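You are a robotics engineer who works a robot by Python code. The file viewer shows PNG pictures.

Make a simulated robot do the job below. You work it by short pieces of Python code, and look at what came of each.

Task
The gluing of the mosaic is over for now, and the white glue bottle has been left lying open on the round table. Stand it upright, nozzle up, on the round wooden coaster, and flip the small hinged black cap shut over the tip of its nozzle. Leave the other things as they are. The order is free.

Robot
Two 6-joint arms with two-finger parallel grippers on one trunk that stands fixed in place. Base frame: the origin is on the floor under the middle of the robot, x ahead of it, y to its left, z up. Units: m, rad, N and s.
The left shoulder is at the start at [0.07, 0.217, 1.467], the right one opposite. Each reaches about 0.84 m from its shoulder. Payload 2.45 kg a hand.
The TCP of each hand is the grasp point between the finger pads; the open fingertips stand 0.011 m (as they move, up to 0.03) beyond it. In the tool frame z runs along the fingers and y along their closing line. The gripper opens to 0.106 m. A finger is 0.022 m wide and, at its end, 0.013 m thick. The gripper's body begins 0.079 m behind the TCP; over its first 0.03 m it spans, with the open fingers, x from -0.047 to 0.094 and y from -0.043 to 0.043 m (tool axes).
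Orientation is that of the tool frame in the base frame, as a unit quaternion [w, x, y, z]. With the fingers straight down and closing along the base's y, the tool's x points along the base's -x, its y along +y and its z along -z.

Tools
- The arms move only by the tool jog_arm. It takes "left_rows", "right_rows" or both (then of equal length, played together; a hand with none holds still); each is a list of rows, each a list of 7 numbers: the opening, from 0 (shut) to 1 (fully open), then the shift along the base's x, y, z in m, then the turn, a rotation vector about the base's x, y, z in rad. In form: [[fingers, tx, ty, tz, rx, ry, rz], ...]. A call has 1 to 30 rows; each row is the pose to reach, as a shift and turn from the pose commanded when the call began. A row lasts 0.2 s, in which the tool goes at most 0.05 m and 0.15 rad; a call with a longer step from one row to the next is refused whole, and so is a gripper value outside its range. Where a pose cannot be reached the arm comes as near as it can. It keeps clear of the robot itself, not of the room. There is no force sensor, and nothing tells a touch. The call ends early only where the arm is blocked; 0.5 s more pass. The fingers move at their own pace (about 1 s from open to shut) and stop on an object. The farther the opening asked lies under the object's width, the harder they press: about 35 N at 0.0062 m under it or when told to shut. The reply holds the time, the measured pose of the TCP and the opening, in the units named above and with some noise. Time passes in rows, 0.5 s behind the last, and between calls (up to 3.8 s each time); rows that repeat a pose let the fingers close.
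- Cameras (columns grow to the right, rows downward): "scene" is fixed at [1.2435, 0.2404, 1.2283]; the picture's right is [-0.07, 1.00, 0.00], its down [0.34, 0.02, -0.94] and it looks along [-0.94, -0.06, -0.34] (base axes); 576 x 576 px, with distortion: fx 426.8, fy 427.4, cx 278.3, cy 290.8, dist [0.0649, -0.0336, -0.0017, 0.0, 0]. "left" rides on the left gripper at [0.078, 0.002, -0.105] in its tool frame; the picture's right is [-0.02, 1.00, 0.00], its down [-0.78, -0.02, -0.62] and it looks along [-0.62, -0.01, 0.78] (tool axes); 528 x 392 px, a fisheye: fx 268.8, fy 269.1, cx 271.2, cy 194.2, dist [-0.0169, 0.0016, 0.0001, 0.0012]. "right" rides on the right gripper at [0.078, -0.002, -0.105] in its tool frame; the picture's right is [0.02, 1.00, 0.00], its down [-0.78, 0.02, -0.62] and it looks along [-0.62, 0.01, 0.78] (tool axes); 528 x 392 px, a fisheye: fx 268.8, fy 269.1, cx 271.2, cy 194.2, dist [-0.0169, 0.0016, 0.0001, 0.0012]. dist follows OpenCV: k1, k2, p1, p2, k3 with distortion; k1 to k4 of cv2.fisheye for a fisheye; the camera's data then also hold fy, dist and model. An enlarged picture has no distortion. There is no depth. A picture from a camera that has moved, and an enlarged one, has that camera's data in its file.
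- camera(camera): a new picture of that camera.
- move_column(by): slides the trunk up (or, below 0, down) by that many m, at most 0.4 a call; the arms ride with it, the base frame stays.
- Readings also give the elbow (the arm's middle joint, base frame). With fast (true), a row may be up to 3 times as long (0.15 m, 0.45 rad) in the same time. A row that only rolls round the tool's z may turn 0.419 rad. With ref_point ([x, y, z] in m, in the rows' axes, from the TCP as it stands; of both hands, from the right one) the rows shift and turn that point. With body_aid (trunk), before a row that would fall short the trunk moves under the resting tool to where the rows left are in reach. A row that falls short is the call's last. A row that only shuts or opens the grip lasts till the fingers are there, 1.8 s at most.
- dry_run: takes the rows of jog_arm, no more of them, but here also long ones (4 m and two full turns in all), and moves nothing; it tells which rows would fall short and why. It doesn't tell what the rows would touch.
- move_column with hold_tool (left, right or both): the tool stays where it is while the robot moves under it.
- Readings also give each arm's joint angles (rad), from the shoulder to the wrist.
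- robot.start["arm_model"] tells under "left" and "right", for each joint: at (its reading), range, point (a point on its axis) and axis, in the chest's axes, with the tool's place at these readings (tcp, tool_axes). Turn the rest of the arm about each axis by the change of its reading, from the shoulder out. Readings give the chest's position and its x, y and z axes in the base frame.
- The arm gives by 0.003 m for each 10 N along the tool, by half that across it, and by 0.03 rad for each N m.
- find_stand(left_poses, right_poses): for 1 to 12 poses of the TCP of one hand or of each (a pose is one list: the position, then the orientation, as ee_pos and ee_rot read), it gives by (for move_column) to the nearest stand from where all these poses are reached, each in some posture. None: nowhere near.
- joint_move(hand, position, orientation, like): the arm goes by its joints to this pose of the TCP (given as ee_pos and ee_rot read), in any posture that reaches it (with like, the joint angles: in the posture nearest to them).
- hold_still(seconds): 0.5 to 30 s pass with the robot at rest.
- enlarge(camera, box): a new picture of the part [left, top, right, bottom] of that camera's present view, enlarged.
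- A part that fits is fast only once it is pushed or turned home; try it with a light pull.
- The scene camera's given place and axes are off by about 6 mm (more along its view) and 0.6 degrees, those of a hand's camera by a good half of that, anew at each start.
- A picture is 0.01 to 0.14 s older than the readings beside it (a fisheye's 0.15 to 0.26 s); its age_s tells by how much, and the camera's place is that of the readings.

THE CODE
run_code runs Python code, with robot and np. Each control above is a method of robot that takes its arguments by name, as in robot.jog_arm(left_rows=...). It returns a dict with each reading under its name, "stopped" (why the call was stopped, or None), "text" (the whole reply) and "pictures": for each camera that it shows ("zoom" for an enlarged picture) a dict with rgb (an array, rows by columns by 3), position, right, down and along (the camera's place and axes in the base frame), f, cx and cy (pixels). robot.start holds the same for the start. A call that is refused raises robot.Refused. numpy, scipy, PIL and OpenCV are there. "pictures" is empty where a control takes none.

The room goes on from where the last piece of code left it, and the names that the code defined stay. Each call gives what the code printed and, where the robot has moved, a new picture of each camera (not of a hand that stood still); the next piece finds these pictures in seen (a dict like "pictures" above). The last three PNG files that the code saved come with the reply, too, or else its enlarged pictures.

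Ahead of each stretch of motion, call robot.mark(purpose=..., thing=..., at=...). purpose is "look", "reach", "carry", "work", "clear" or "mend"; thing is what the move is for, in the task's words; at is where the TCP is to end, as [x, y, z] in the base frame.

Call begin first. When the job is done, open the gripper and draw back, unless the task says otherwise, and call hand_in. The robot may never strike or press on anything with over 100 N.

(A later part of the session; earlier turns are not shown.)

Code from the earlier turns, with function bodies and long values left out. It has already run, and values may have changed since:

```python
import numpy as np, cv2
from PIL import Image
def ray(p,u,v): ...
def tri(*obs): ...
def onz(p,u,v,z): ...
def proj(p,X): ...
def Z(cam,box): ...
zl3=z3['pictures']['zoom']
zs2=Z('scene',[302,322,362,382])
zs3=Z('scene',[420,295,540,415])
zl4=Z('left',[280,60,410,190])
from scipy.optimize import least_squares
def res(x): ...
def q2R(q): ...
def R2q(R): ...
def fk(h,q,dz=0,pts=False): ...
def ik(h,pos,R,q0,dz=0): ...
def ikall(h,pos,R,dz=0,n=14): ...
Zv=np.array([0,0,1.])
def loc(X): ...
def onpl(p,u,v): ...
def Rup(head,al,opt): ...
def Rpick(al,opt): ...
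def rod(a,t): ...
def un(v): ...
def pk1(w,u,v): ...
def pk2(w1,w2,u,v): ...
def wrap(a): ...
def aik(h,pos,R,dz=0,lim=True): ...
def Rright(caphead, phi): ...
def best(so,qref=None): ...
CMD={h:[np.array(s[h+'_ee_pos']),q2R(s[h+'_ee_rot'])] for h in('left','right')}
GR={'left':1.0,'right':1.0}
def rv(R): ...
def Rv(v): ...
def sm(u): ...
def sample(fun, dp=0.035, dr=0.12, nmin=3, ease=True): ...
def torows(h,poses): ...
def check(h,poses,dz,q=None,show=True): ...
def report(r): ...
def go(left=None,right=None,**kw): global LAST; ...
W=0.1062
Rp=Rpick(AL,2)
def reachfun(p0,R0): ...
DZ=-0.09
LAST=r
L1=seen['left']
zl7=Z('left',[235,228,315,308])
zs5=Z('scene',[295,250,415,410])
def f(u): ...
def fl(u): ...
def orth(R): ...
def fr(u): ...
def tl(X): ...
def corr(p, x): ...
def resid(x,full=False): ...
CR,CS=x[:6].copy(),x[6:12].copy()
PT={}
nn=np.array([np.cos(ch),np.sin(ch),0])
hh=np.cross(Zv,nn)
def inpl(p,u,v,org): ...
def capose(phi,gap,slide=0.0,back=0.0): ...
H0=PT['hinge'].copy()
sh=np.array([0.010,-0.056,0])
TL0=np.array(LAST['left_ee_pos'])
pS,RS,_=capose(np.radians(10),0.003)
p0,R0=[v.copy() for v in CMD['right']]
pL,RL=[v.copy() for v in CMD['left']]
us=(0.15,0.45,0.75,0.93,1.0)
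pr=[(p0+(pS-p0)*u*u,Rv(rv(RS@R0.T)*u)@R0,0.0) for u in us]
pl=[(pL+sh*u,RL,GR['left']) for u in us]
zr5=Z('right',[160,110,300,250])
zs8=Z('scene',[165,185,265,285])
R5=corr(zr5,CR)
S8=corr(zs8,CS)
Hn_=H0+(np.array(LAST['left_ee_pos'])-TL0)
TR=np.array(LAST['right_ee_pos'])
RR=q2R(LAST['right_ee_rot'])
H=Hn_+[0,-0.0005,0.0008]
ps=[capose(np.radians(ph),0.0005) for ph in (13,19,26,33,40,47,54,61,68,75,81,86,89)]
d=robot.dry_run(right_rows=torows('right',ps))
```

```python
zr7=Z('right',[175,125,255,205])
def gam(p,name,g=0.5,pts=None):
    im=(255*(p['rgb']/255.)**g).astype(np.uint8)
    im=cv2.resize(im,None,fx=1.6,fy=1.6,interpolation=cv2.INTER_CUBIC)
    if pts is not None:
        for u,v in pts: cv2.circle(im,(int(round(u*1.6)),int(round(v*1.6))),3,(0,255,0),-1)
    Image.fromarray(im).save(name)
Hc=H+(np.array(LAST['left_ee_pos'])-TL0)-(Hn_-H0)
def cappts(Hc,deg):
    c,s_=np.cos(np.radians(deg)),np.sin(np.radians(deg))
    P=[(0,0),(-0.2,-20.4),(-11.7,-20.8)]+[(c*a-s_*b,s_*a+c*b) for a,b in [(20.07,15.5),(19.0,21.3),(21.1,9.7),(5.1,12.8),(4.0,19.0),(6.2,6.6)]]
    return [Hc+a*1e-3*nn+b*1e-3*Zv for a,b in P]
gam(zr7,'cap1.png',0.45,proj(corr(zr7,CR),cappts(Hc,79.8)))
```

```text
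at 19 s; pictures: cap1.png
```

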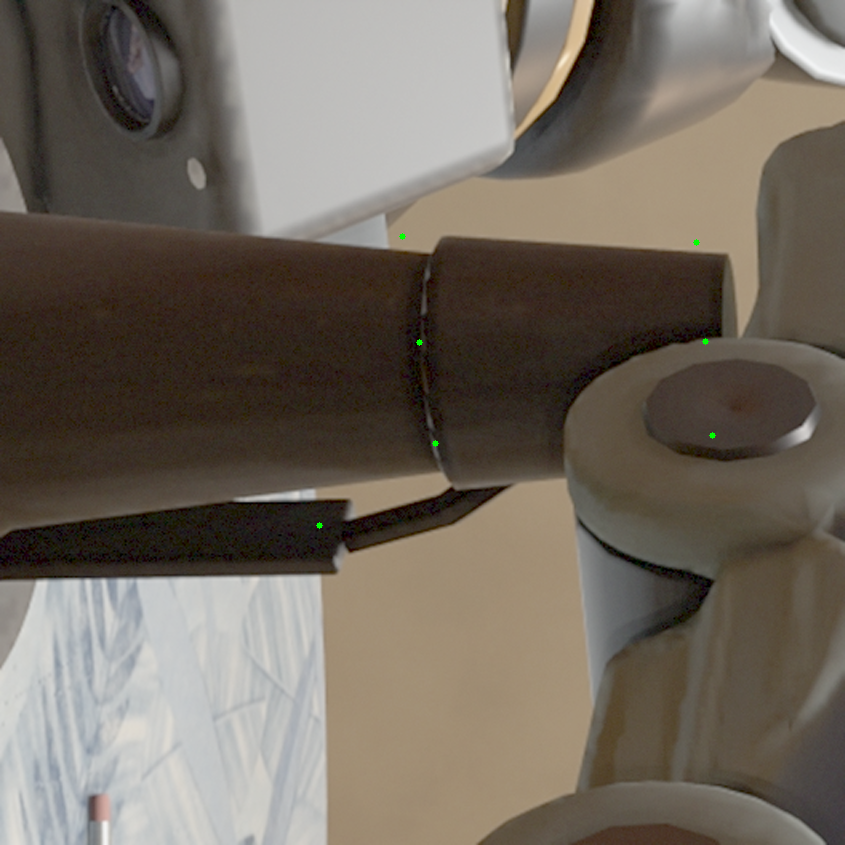

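```python
p0,R0=[v.copy() for v in CMD['right']]
ps=[(p0-0.002*Zv-0.0003*nn,R0,0.0),(p0-0.004*Zv-0.0006*nn,R0,0.0),(p0-0.0045*Zv-0.0006*nn,R0,0.0)]
robot.mark(purpose='work',thing='small hinged black cap',at=[float(x) for x in ps[-1][0]])
r=go(right=ps)
zr8=Z('right',[175,125,255,205]);gam(zr8,'cap2.png',0.45)
robot.mark(purpose='clear',thing='small hinged black cap',at=[float(x) for x in p0+0.018*Zv-0.012*hh])
ps=[(p0+0.002*Zv,R0,0.0),(p0+0.011*Zv-0.003*hh,R0,0.0),(p0+0.018*Zv-0.012*hh,R0,0.0)]
r=go(right=ps)
zr9=Z('right',[150,110,240,200]);gam(zr9,'cap3.png',0.45)
zs10=Z('scene',[180,195,240,255]);gam(zs10,'cap4.png',0.7)
```

```text
t 19.9 stopped None
left [0.4379, 0.0638, 0.952] err mm [-2.1 -2.3  0. ] rot err [ 0.005 -0.    -0.   ] open 0.0602 [0.04, 0.105, 0.0, 1.562, 1.145, -1.585, -1.548]
right [0.4405, 0.0403, 1.0949] err mm [-1.6  0.7  4.5] rot err [ 0.006 -0.003 -0.001] open 0.0003 [0.18, -0.119, 0.0, 1.492, 1.475, -1.735, 0.115]
chest [0.0041, 0.0007, 1.377]
t 21.1 stopped None
left [0.4386, 0.0642, 0.954] err mm [-1.4 -1.9  2. ] rot err [0.    0.002 0.001] open 0.0602 [0.042, 0.106, 0.0, 1.564, 1.15, -1.587, -1.543]
right [0.4417, 0.0275, 1.1157] err mm [-3.1 -0.4  2.8] rot err [ 0.     0.001 -0.002] open 0.0003 [0.188, -0.091, 0.0, 1.552, 1.51, -1.742, 0.187]
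chest [0.0042, 0.0005, 1.377]
at 21 s; pictures: scene, right, cap2.png, cap3.png, cap4.png
```

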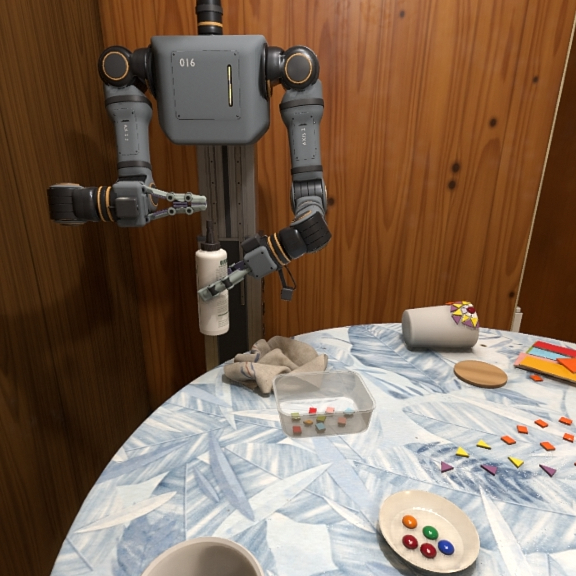

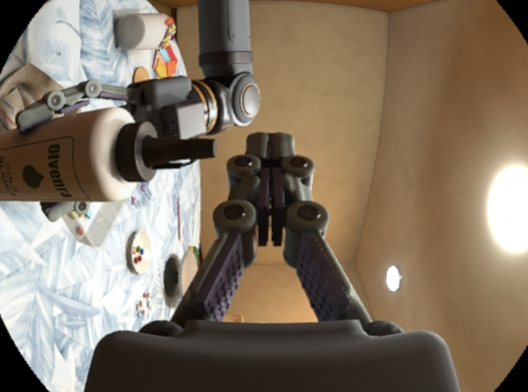

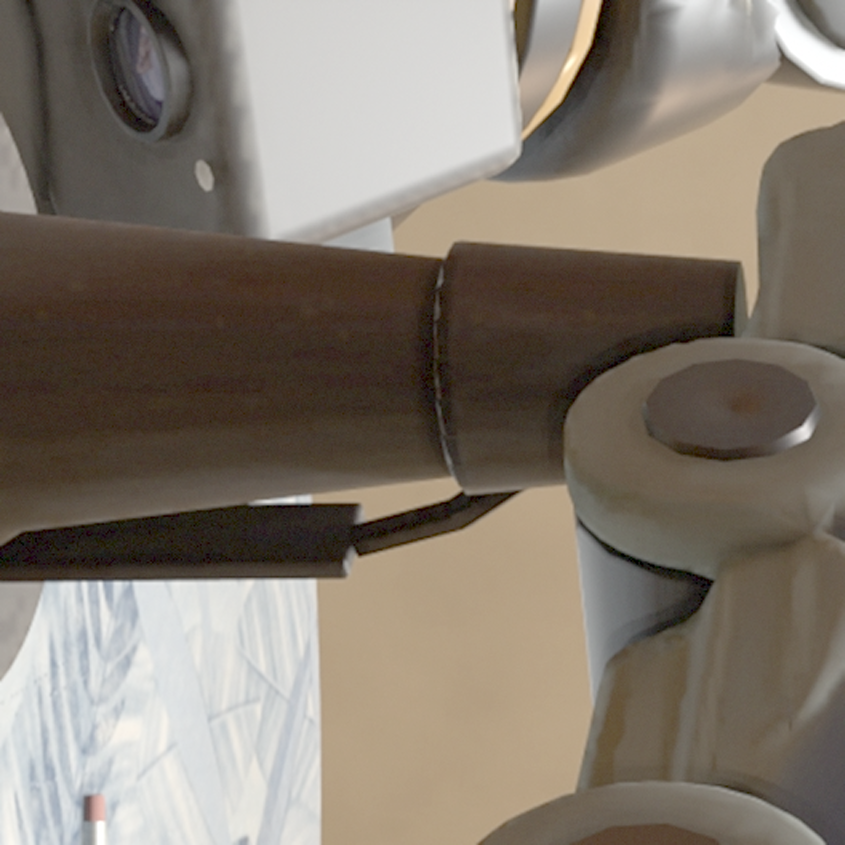

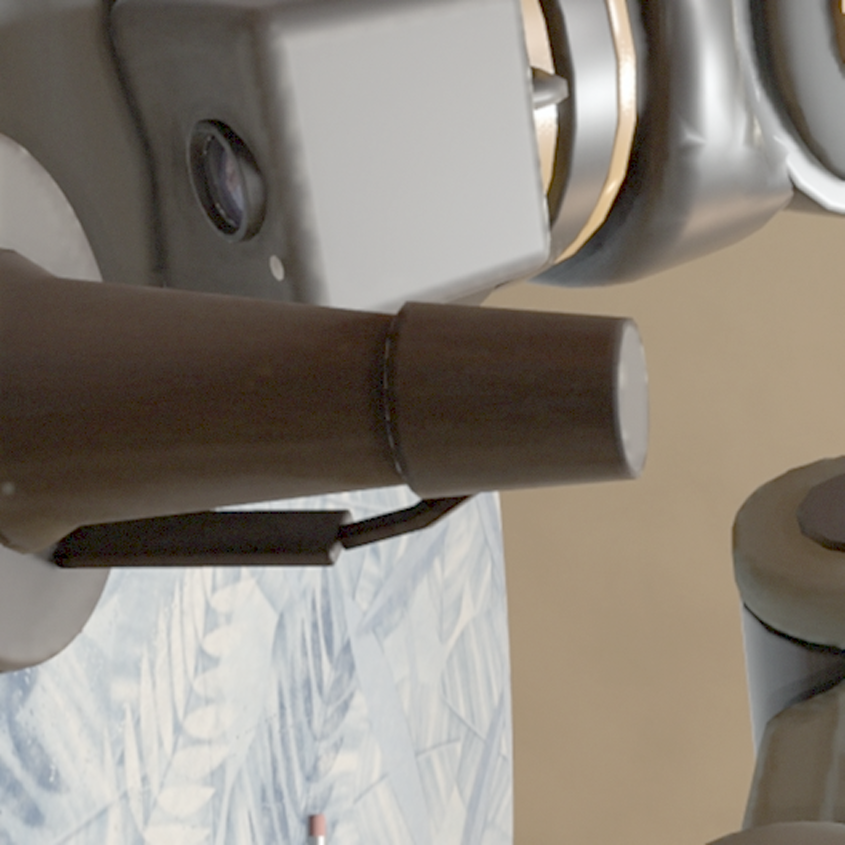

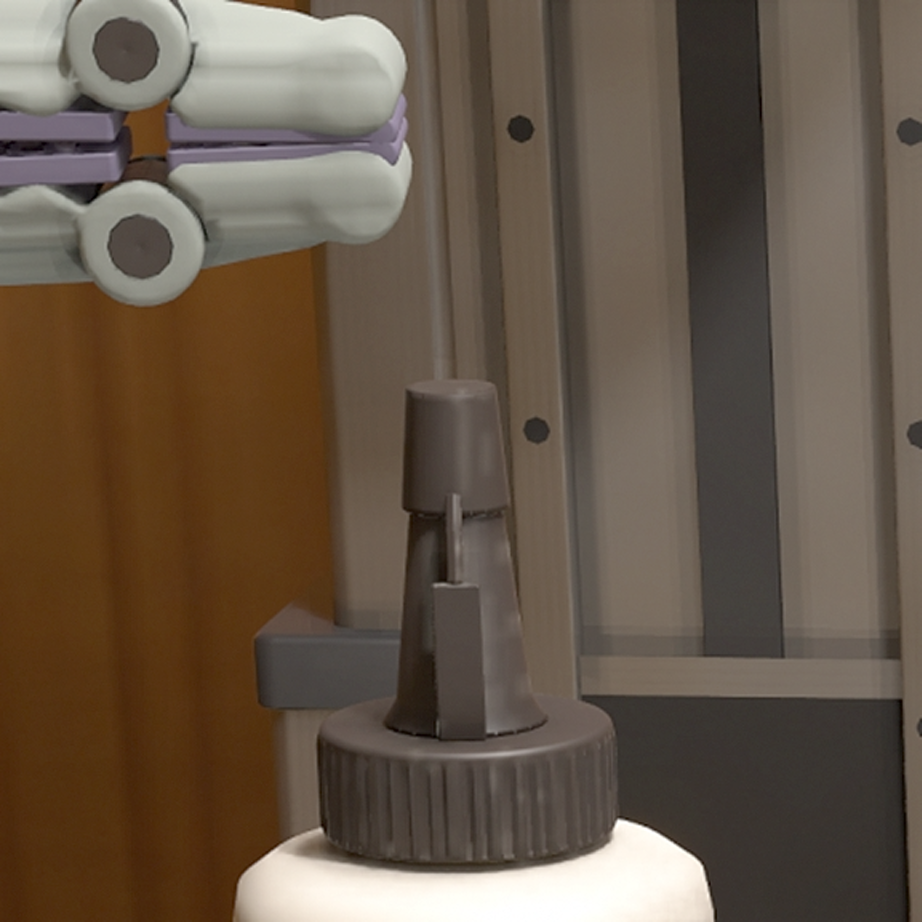

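```python
zs11=Z('scene',[150,210,285,345])
zr10=Z('right',[0,60,230,250])
zl8=Z('left',[170,0,370,330])
```

```text
at 21 s; pictures: 054_zoom.png, 055_zoom.png, 056_zoom.png
```

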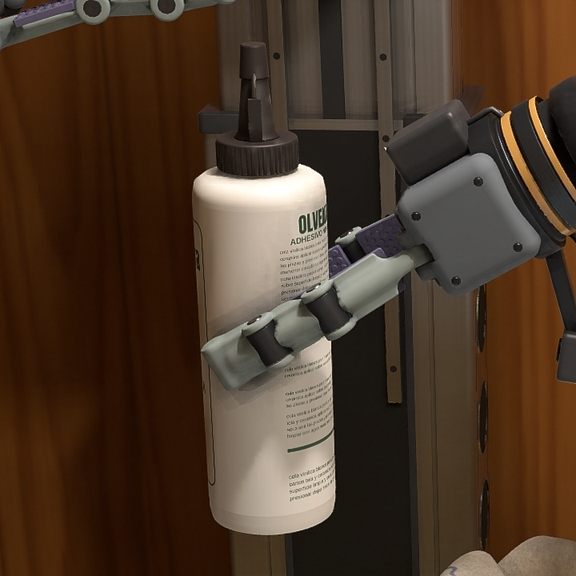

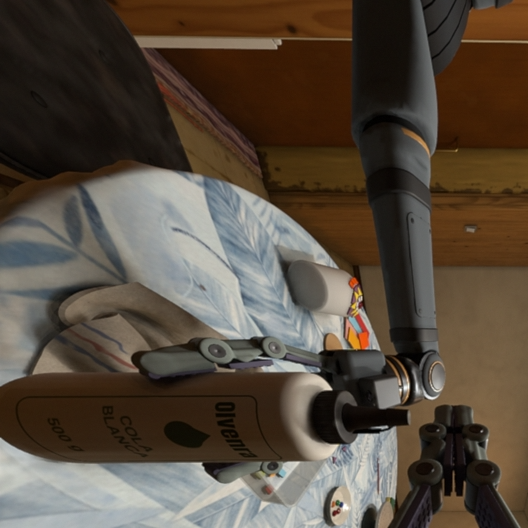

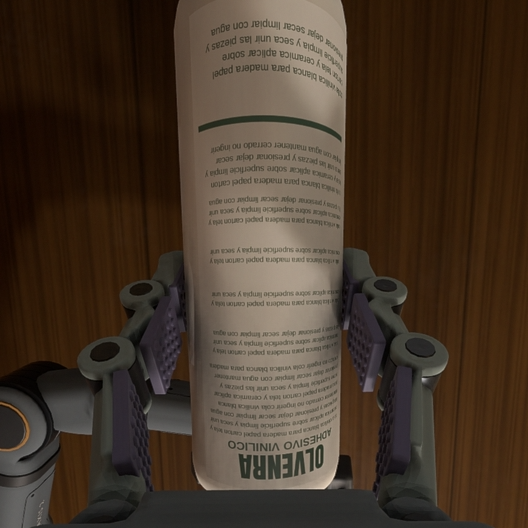

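```python
TL=np.array(LAST['left_ee_pos']);RL=q2R(LAST['left_ee_rot'])
S11=corr(zs11,CS);R10=corr(zr10,CR)
E=[(S11,194,205),(S11,210,505),(S11,327,200),(S11,336,505),(R10,60,374),(R10,280,373),(R10,60,462),(R10,290,462)]
def res(x):
    p0=np.array([x[0],x[1],0.945]);a=un([x[2],x[3],1]);o_=[]
    for p,u,v in E:
        o,d=ray(p,u,v);n=un(np.cross(d,a));o_.append(abs((p0-o)@n)-x[4])
    return np.array(o_)
rr=least_squares(res,[0.44,0.054,0,0,0.031]);print(rr.x*1000,rr.fun*1000)
pb=np.array([rr.x[0],rr.x[1],0.945]);ab=un([rr.x[2],rr.x[3],1]);rad=rr.x[4]
print('axis point rel TCP',pb-TL)
for zb in (0.845,0.85,0.855):
    c=pb+ab*(zb-0.945);tt=np.linspace(0,6.283,200)
    for r_ in (rad-0.003,):
        uv=proj(S11,c+r_*np.stack([np.cos(tt),np.sin(tt),0*tt],1));print(zb,uv[:,1].max())
print('left fingertip',proj(S11,TL+RL@[0,0.038,0.0285]),proj(S11,TL+RL@[0,-0.038,0.0285]))
# bundle: scene + left views for coaster
def fitcoaster(cs):
    out=[]
    out.append(tri((corr(zs3,cs),292,371),(zl4,224,322),(L1,65,56)))
    out.append(tri((corr(zs3,cs),292,371),(zl4,224,322)))
    return out
print(fitcoaster(CS),fitcoaster(CS*0))
print('tip lying',tri((corr(zs2,CS),203,167),(zl3,160,169),(zl7,214,413)))
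print('pregrasp finger',proj(corr(zs5,CS),np.array([0.4306,0.3377,0.862])+Rp@[0.011,0.0398,0.025]))
```

```text
[438.445  57.847   7.136  12.184  30.366] [ 0.248  0.616  0.292  0.231 -0.72   0.139 -0.853  0.046]
axis point rel TCP [-0.    -0.006 -0.009]
0.845 545.1955064057094
0.85 535.8443211422658
0.855 526.4565380488068
left fingertip [[210.364 368.871]] [[246.358 315.524]]
[(array([0.426, 0.615, 0.761]), [0.005, 0.006, 0.0045]), (array([0.423, 0.616, 0.761]), [0.0047, 0.0047])] [(array([0.426, 0.61 , 0.761]), [0.0031, 0.0045, 0.0058]), (array([0.421, 0.61 , 0.759]), [0.0013, 0.0013])]
tip lying (array([0.341, 0.29 , 0.788]), [0.0013, 0.0027, 0.0018])
pregrasp finger [[228.869 332.927]]
at 21 s; pictures: none, as the robot has not moved
```

```python
base_w=pb+ab*(0.8507-0.945)
base_t=RL.T@(base_w-TL);ax_t=RL.T@ab
eL=TL-CMD['left'][0]
Cc=np.array([0.425,0.614,0.762])
pL,RLc=[v.copy() for v in CMD['left']]
a0=RLc@ax_t;fix=np.cross(a0,Zv)
b0=pL+RLc@base_t;b1=Cc+[0,0,0.016]-np.array([-0.0015,-0.001,0.002])
YAW=np.radians(176)
def fc(u):
    R=Rv(Zv*YAW*u)@Rv(fix*u)@RLc
    an=np.pi*u
    b=b0+(b1-b0)*np.array([u,0.35*u+0.65*(1-np.cos(an))/2,sm((u-0.68)/0.32)])+np.array([0.135*np.sin(an),0,0.012*np.sin(an)**2])
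    return b-R@base_t,R,GR['left']
pl=sample(fc,dp=0.036,dr=0.128);print(len(pl))
check('left',pl,DZ)
p0,R0=[v.copy() for v in CMD['right']]
pr=[]
for i in range(len(pl)):
    u=sm((i+1)/9);pr.append((p0+np.array([0.0,-0.12,0.0])*u,R0,float(sm((i-3)/6))))
d=robot.dry_run(left_rows=torows('left',pl),right_rows=torows('right',pr));print(d['text'])
print([ (p+R@base_t).round(3) for p,R,g in pl[::3]])
```

```text
26
0 [0.449 0.071 0.952] g0.54 [ 0.048  0.123  0.     1.539  1.168 -1.523 -1.524] marg 0.48 step 0.06
1 [0.464 0.082 0.952] g0.54 [ 0.022  0.151  0.     1.566  1.186 -1.413 -1.459] marg 0.55 step 0.11
2 [0.479 0.095 0.953] g0.54 [-0.003  0.179  0.     1.592  1.197 -1.303 -1.39 ] marg 0.58 step 0.11
3 [0.494 0.112 0.954] g0.54 [-0.028  0.208  0.     1.618  1.2   -1.193 -1.317] marg 0.61 step 0.11
4 [0.507 0.131 0.956] g0.54 [-0.052  0.239  0.     1.641  1.194 -1.083 -1.236] marg 0.64 step 0.11
5 [0.52  0.152 0.957] g0.54 [-0.074  0.27   0.     1.663  1.176 -0.975 -1.146] marg 0.67 step 0.11
6 [0.531 0.175 0.959] g0.54 [-0.095  0.302  0.     1.682  1.142 -0.871 -1.042] marg 0.70 step 0.10
7 [0.541 0.2   0.96 ] g0.54 [-0.115  0.334  0.     1.698  1.088 -0.772 -0.92 ] marg 0.74 step 0.12
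8 [0.549 0.227 0.961] g0.54 [-0.132  0.366  0.     1.71   1.009 -0.681 -0.774] marg 0.77 step 0.15
9 [0.555 0.255 0.963] g0.54 [-0.147  0.397  0.     1.719  0.896 -0.603 -0.596] marg 0.79 step 0.18
10 [0.559 0.284 0.963] g0.54 [-0.159  0.426  0.     1.724  0.745 -0.541 -0.381] marg 0.79 step 0.21
11 [0.561 0.314 0.964] g0.54 [-0.168  0.454  0.     1.725  0.559 -0.504 -0.133] marg 0.79 step 0.25
12 [0.561 0.344 0.964] g0.54 [-0.175  0.479  0.     1.722  0.355 -0.493  0.133] marg 0.79 step 0.27
13 [0.559 0.374 0.964] g0.54 [-0.178  0.502  0.     1.714  0.157 -0.511  0.389] marg 0.80 step 0.26
14 [0.555 0.404 0.963] g0.54 [-0.177  0.521  0.     1.702 -0.012 -0.552  0.615] marg 0.81 step 0.23
15 [0.549 0.432 0.962] g0.54 [-0.173  0.537  0.     1.687 -0.145 -0.611  0.804] marg 0.83 step 0.19
16 [0.541 0.46  0.961] g0.54 [-0.166  0.55   0.     1.667 -0.245 -0.681  0.957] marg 0.85 step 0.15
17 [0.531 0.486 0.957] g0.54 [-0.154  0.555  0.     1.638 -0.323 -0.753  1.083] marg 0.88 step 0.13
18 [0.519 0.511 0.948] g0.54 [-0.134  0.547  0.     1.587 -0.395 -0.816  1.193] marg 0.93 step 0.11
19 [0.506 0.533 0.936] g0.54 [-0.106  0.529  0.     1.519 -0.463 -0.871  1.294] marg 0.93 step 0.10
20 [0.492 0.553 0.921] g0.54 [-0.072  0.508  0.     1.438 -0.524 -0.924  1.391] marg 0.91 step 0.10
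21 [0.477 0.571 0.906] g0.54 [-0.032  0.488  0.     1.349 -0.575 -0.977  1.482] marg 0.89 step 0.09
22 [0.461 0.586 0.893] g0.54 [ 0.011  0.471  0.     1.259 -0.612 -1.033  1.567] marg 0.87 step 0.09
23 [0.445 0.598 0.883] g0.54 [ 0.055  0.459  0.     1.178 -0.631 -1.097  1.643] marg 0.86 step 0.08
24 [0.432 0.606 0.88 ] g0.54 [ 0.084  0.456  0.     1.129 -0.632 -1.153  1.692] marg 0.85 step 0.06
25 [0.426 0.609 0.879] g0.54 [ 0.096  0.456  0.     1.111 -0.628 -1.182  1.712] marg 0.83 step 0.03
every row is in reach
[array([0.449, 0.063, 0.849]), array([0.497, 0.105, 0.851]), array([0.536, 0.17 , 0.855]), array([0.561, 0.252, 0.859]), array([0.568, 0.344, 0.861]), array([0.555, 0.435, 0.859]), array([0.524, 0.515, 0.845]), array([0.48 , 0.577, 0.803]), array([0.433, 0.612, 0.776])]
at 21 s; pictures: scene
```

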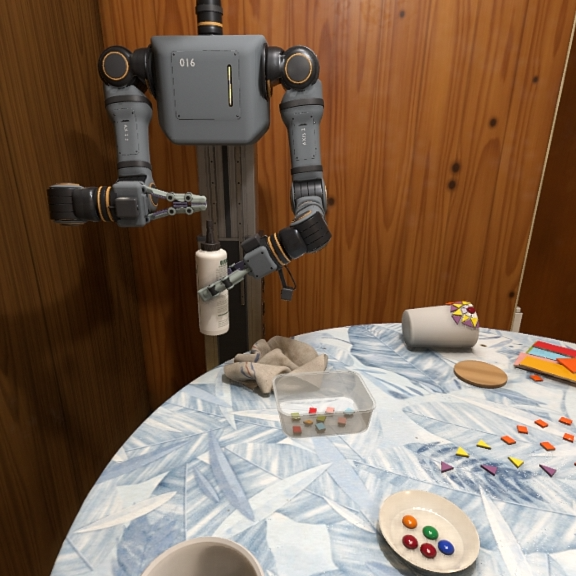

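```python
robot.mark(purpose='carry',thing='white glue bottle',at=[float(x) for x in pl[-1][0]-[0,0,0.016]])
r=go(left=pl,right=pr)
zs12=Z('scene',[435,320,525,410])
zs13=Z('scene',[400,230,570,400])
```

```text
t 26.8 stopped None
left [0.4232, 0.6072, 0.8817] err mm [-2.8 -1.6  2.3] rot err [-0.005  0.    -0.002] open 0.0602 [0.058, 0.469, 0.0, 1.171, -0.602, -1.204, 1.705]
right [0.4448, -0.0917, 1.1159] err mm [0.  0.4 3. ] rot err [-0.002 -0.003 -0.007] open 0.1056 [0.195, 0.265, 0.0, 1.51, 1.857, -1.758, 0.152]
chest [0.0032, 0.0018, 1.3773]
at 27 s; pictures: scene, right, left, 060_zoom.png, 061_zoom.png
```

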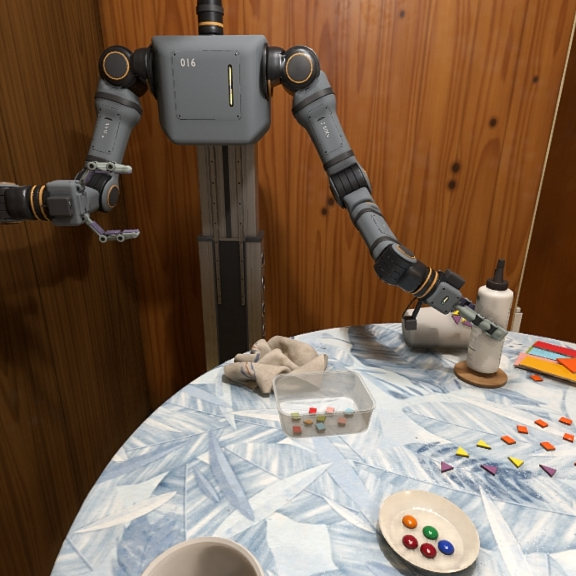

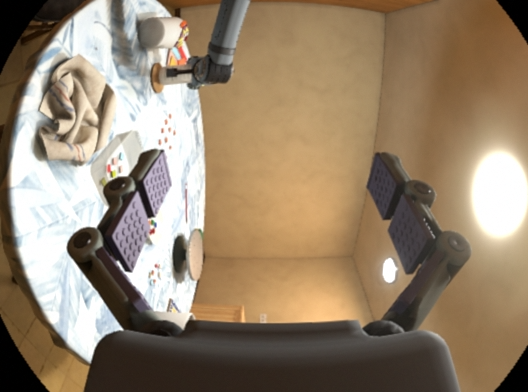

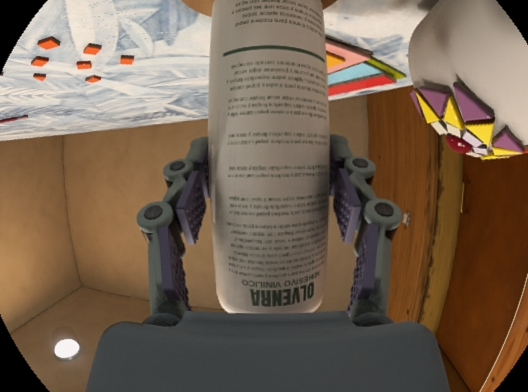

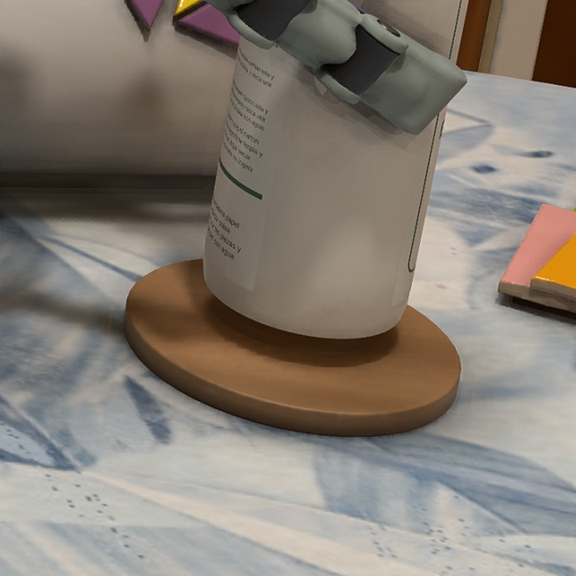

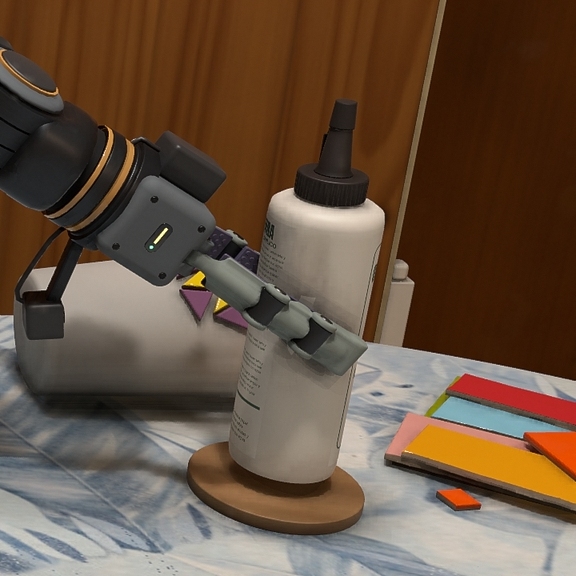

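```python
zr11=Z('right',[135,48,195,108])
TL=np.array(LAST['left_ee_pos']);RL=q2R(LAST['left_ee_rot'])
bw=TL+RL@base_t;print('base',bw*1000,'axis',RL@ax_t)
tt=np.linspace(0,2*np.pi,40)
circ=lambda c,r_: np.array(c)+r_*np.stack([np.cos(tt),np.sin(tt),0*tt],1)
# coaster top outline from the scene zoom
S12=corr(zs12,CS)
pts=np.array([onz(S12,u,v,0.762) for u,v in [(127,305),(165,266),(150,349),(200,381),(270,405),(340,415),(410,408),(450,388),(459,365),(440,328)]])
f_=least_squares(lambda x:np.hypot(pts[:,0]-x[0],pts[:,1]-x[1])-x[2],[0.42,0.61,0.05]);print(f_.x*1000,(f_.fun*1000).round(1))
cc=np.r_[f_.x[:2],0.762]
gam(zs12,'p1.png',0.8,np.r_[proj(S12,circ(cc,f_.x[2])),proj(S12,circ(bw,rad-0.002))])
R11=corr(zr11,CR)
gam(zr11,'p2.png',0.9,np.r_[proj(R11,circ(cc,f_.x[2])),proj(R11,circ(bw,rad-0.002))])
```

```text
base [423.731 612.9   778.292] axis [0.    0.005 1.   ]
[420.695 619.703  50.855] [-0.8 -0.2  0.3  0.7  0.5 -0.  -1.1 -0.5 -0.   1.1]
at 27 s; pictures: p1.png, p2.png
```

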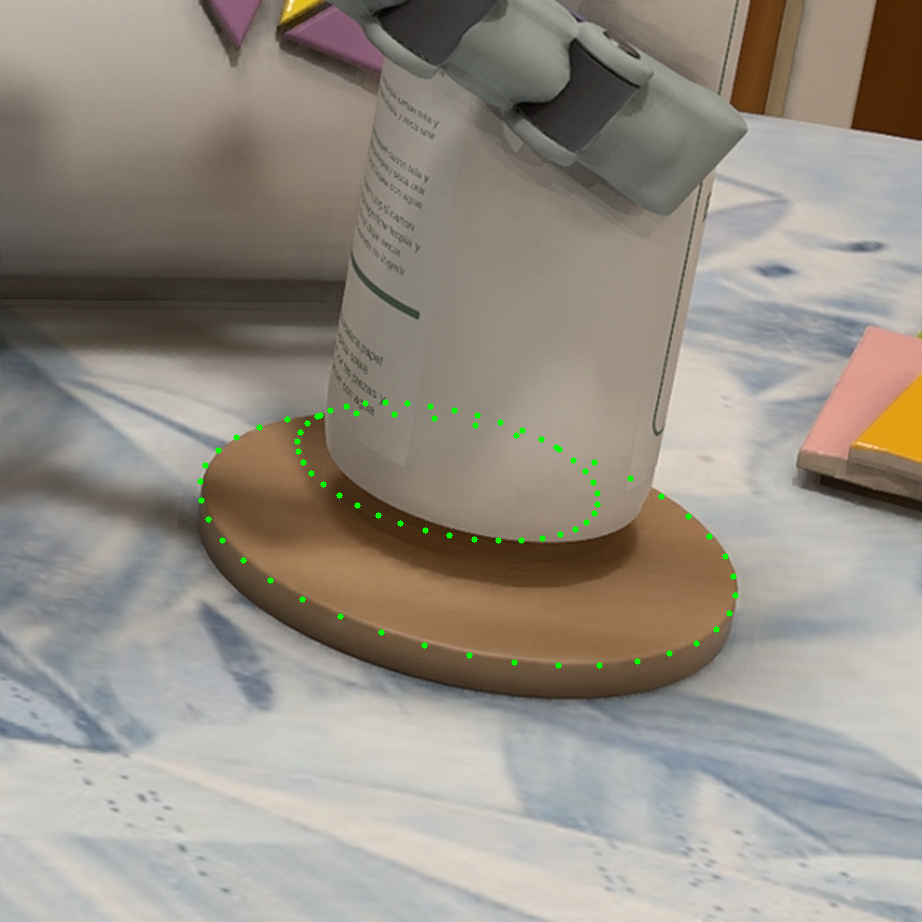

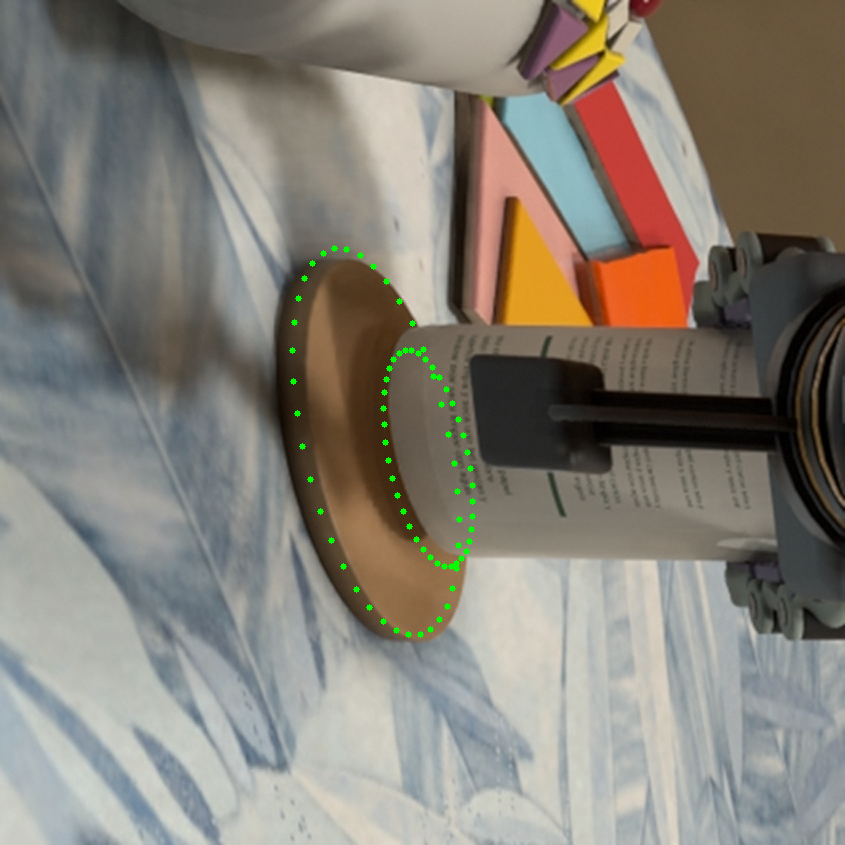

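```python
def fitcirc(obs,x0):
    def f(x):
        o=[]
        for p,uvs in obs:
            P=proj(p,np.array(x[:3])+x[3]*np.stack([np.cos(t2),np.sin(t2),0*t2],1))
            for uv in uvs:
                X=onz(p,*uv,x[2]);dd=X[:2]-x[:2];Y=np.r_[x[:2]+x[3]*un(dd),x[2]]
                o.append(np.sign(np.linalg.norm(dd)-x[3])*np.linalg.norm(P-uv,axis=1).min())
        return np.array(o)
    r_=least_squares(f,x0,x_scale=0.001,diff_step=1e-4);return r_.x*1000,r_.fun.round(1)
t2=np.linspace(0,2*np.pi,3000)
k=1/1.6
print('coaster',fitcirc([(S12,np.array([(127,305),(165,266),(150,349),(200,381),(270,405),(340,415),(410,408),(450,388),(459,365),(440,328)])),(R11,k*np.array([(345,259),(312,300),(308,380),(322,480),(355,570),(415,638),(458,605),(395,290)]))],[0.422,0.618,0.763,0.05]))
print('base',fitcirc([(S12,np.array([(208,287),(235,312),(280,331),(335,339),(380,333),(402,318)])),(R11,k*np.array([(398,345),(388,390),(396,460),(418,520),(445,550)]))],[0.42,0.62,0.778,0.029]))
S13=corr(zs13,CS)
E=[(S13,268,215),(S13,230,445),(S13,384,222),(S13,337,465),(R11,450*k,324*k),(R11,690*k,328*k),(R11,490*k,556*k),(R11,720*k,560*k)]
def res(x):
    p0=np.array([x[0],x[1],0.778]);a=un([x[2],x[3],1]);o_=[]
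    for p,u,v in E:
        o,d=ray(p,u,v);n=un(np.cross(d,a));o_.append(abs((p0-o)@n)-x[4])
    return np.array(o_)
rr=least_squares(res,[0.42,0.62,0,0,0.031]);print(rr.x*1000,rr.fun*1000)
print('fingertip pred',proj(S12,TL+RL@[0,0.038,0.0285]),proj(S12,TL+RL@[0,-0.038,0.0285]))
```

```text
coaster (array([423.528, 618.716, 764.232,  50.397]), array([-0.4, -0.8,  3.1,  3.6,  3. ,  2. , -0.6, -0.8, -0.7,  1. ,  1.3, -0.8, -3.5, -3.1, -3.5, -3.1,  0.4,  1.6]))
base (array([420.515, 621.956, 777.127,  29.702]), array([ 0.6,  1.2,  1.5,  0.2, -1.1,  0.9, -1. , -0.2, -0.1, -0.4, -2.2]))
[419.224 623.209  12.948  -7.169  30.554] [-0.15  -0.034 -0.144 -0.031  0.077  0.099  0.066  0.118]
fingertip pred [[345.796   2.362]] [[424.951 102.578]]
at 27 s; pictures: none, as the robot has not moved
```

```python
pL,RLc=[v.copy() for v in CMD['left']]
b0=pL+RLc@base_t;dlt=np.array([0.003,-0.003,-0.0150]);Rn=Rv([0,-0.006,0])@RLc
ps=[]
for u,w in ((0.3,0.6),(0.62,1),(0.85,1),(1,1)):
    R=Rv([0,-0.006*w,0])@RLc;ps.append((b0+dlt*[w,w,u]-R@base_t,R,GR['left']))
robot.mark(purpose='carry',thing='white glue bottle',at=[float(x) for x in ps[-1][0]])
r=go(left=ps)
zr12=Z('right',[135,48,195,108]);zs14=Z('scene',[435,320,525,410])
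```

```text
t 28.1 stopped None
left [0.4241, 0.6038, 0.8713] err mm [-4.3 -2.   6.9] rot err [ 0.003  0.004 -0.002] open 0.0602 [0.093, 0.443, 0.0, 1.096, -0.651, -1.169, 1.733]
right [0.4431, -0.0932, 1.1158] err mm [-1.7 -1.1  2.9] rot err [-0.002 -0.003 -0.007] open 0.1056 [0.197, 0.264, 0.0, 1.506, 1.855, -1.758, 0.15]
chest [0.0025, -0.0002, 1.3773]
at 28 s; pictures: scene, left, 065_zoom.png, 066_zoom.png
```

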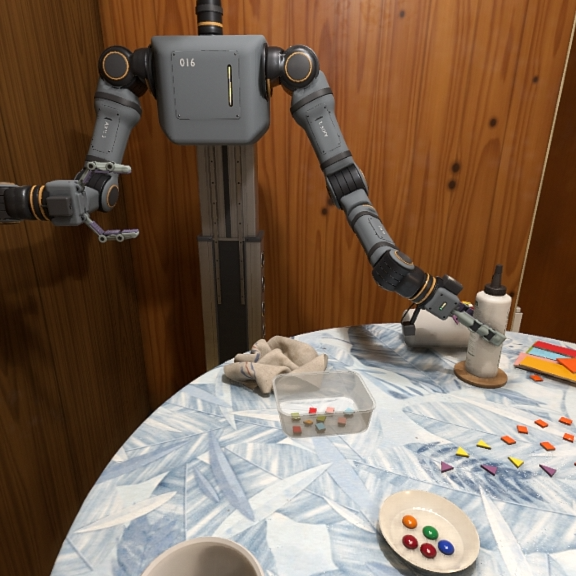

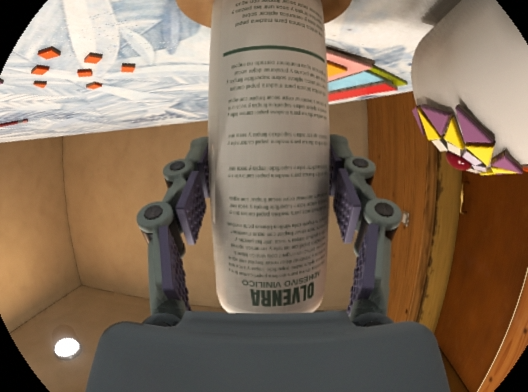

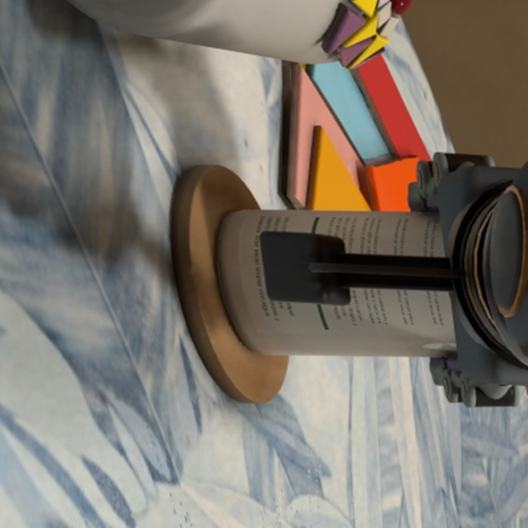

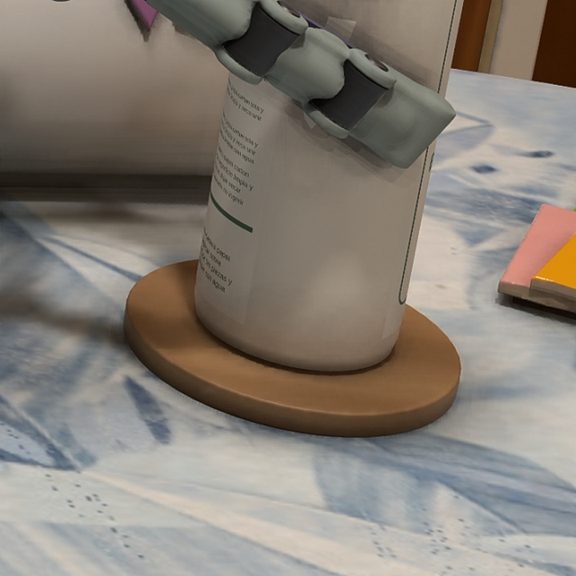

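```python
pL,RLc=[v.copy() for v in CMD['left']]
g1=0.088/W
ps=[(pL,RLc,g1)]
back=-RLc[:,2]+0.15*Zv
for d_,g in ((0.012,g1),(0.035,g1),(0.065,g1),(0.095,0.92),(0.12,1.0),(0.132,1.0)): ps.append((pL+back*d_,RLc,g))
d=robot.dry_run(left_rows=torows('left',ps));print(d['text'])
if 'every row is in reach' in d['text']:
    robot.mark(purpose='clear',thing='white glue bottle',at=[float(x) for x in ps[-1][0]])
    r=go(left=ps)
    zs15=Z('scene',[400,235,570,405]);zs16=Z('scene',[470,250,530,310]);zl9=Z('left',[190,170,350,330])
```

```text
every row is in reach
t 30.6 stopped None
left [0.415, 0.4911, 0.9544] err mm [-5.4 -1.4  2.9] rot err [-0.004  0.004  0.004] open 0.1056 [-0.073, 0.302, 0.0, 1.656, -0.731, -1.541, 1.541]
right [0.4444, -0.0939, 1.1167] err mm [-0.4 -1.8  3.8] rot err [-0.002 -0.003 -0.007] open 0.1056 [0.197, 0.264, 0.0, 1.508, 1.857, -1.758, 0.152]
chest [0.0044, 0.0013, 1.3769]
at 31 s; pictures: scene, left, 070_zoom.png, 071_zoom.png, 072_zoom.png
```

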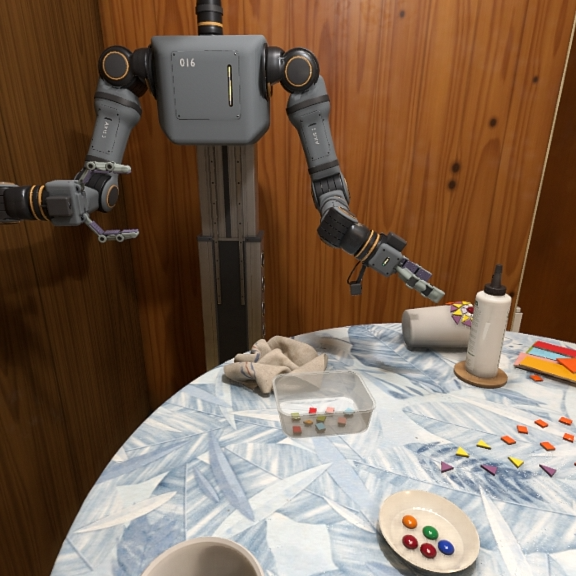

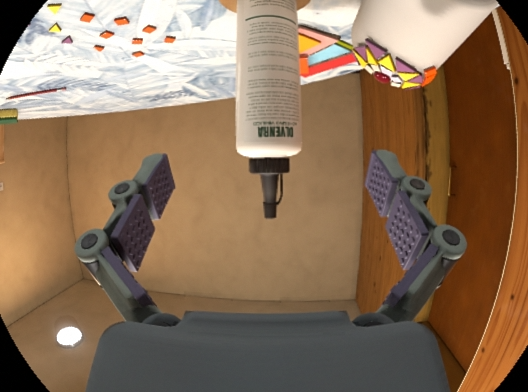

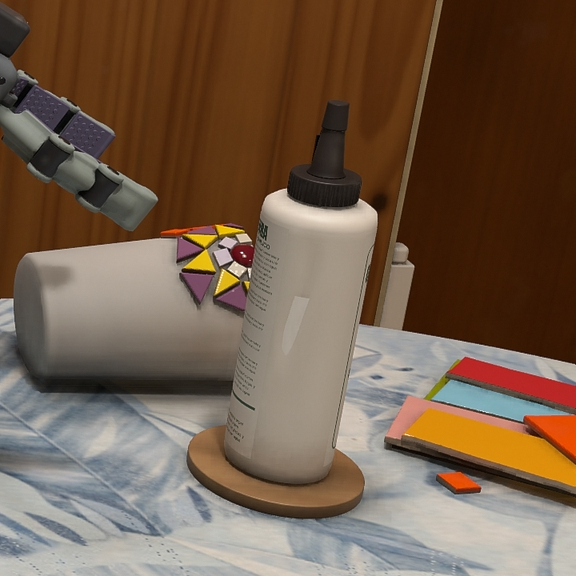

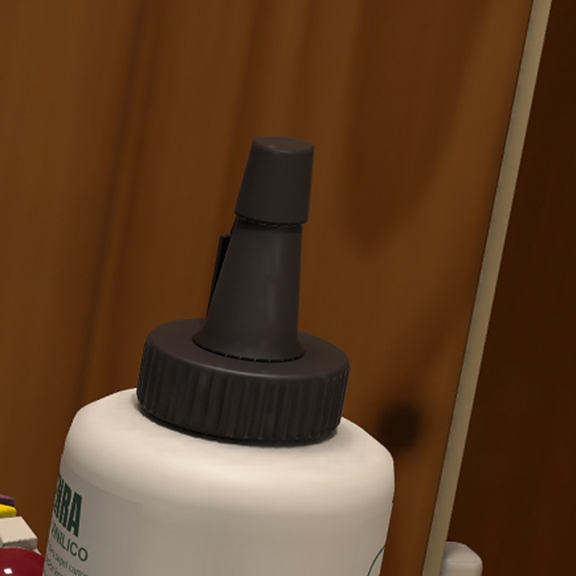

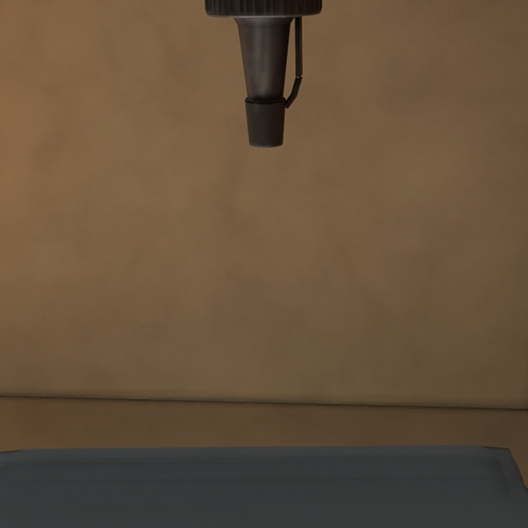

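Request:
hand_in()

```text
Handed in.
```

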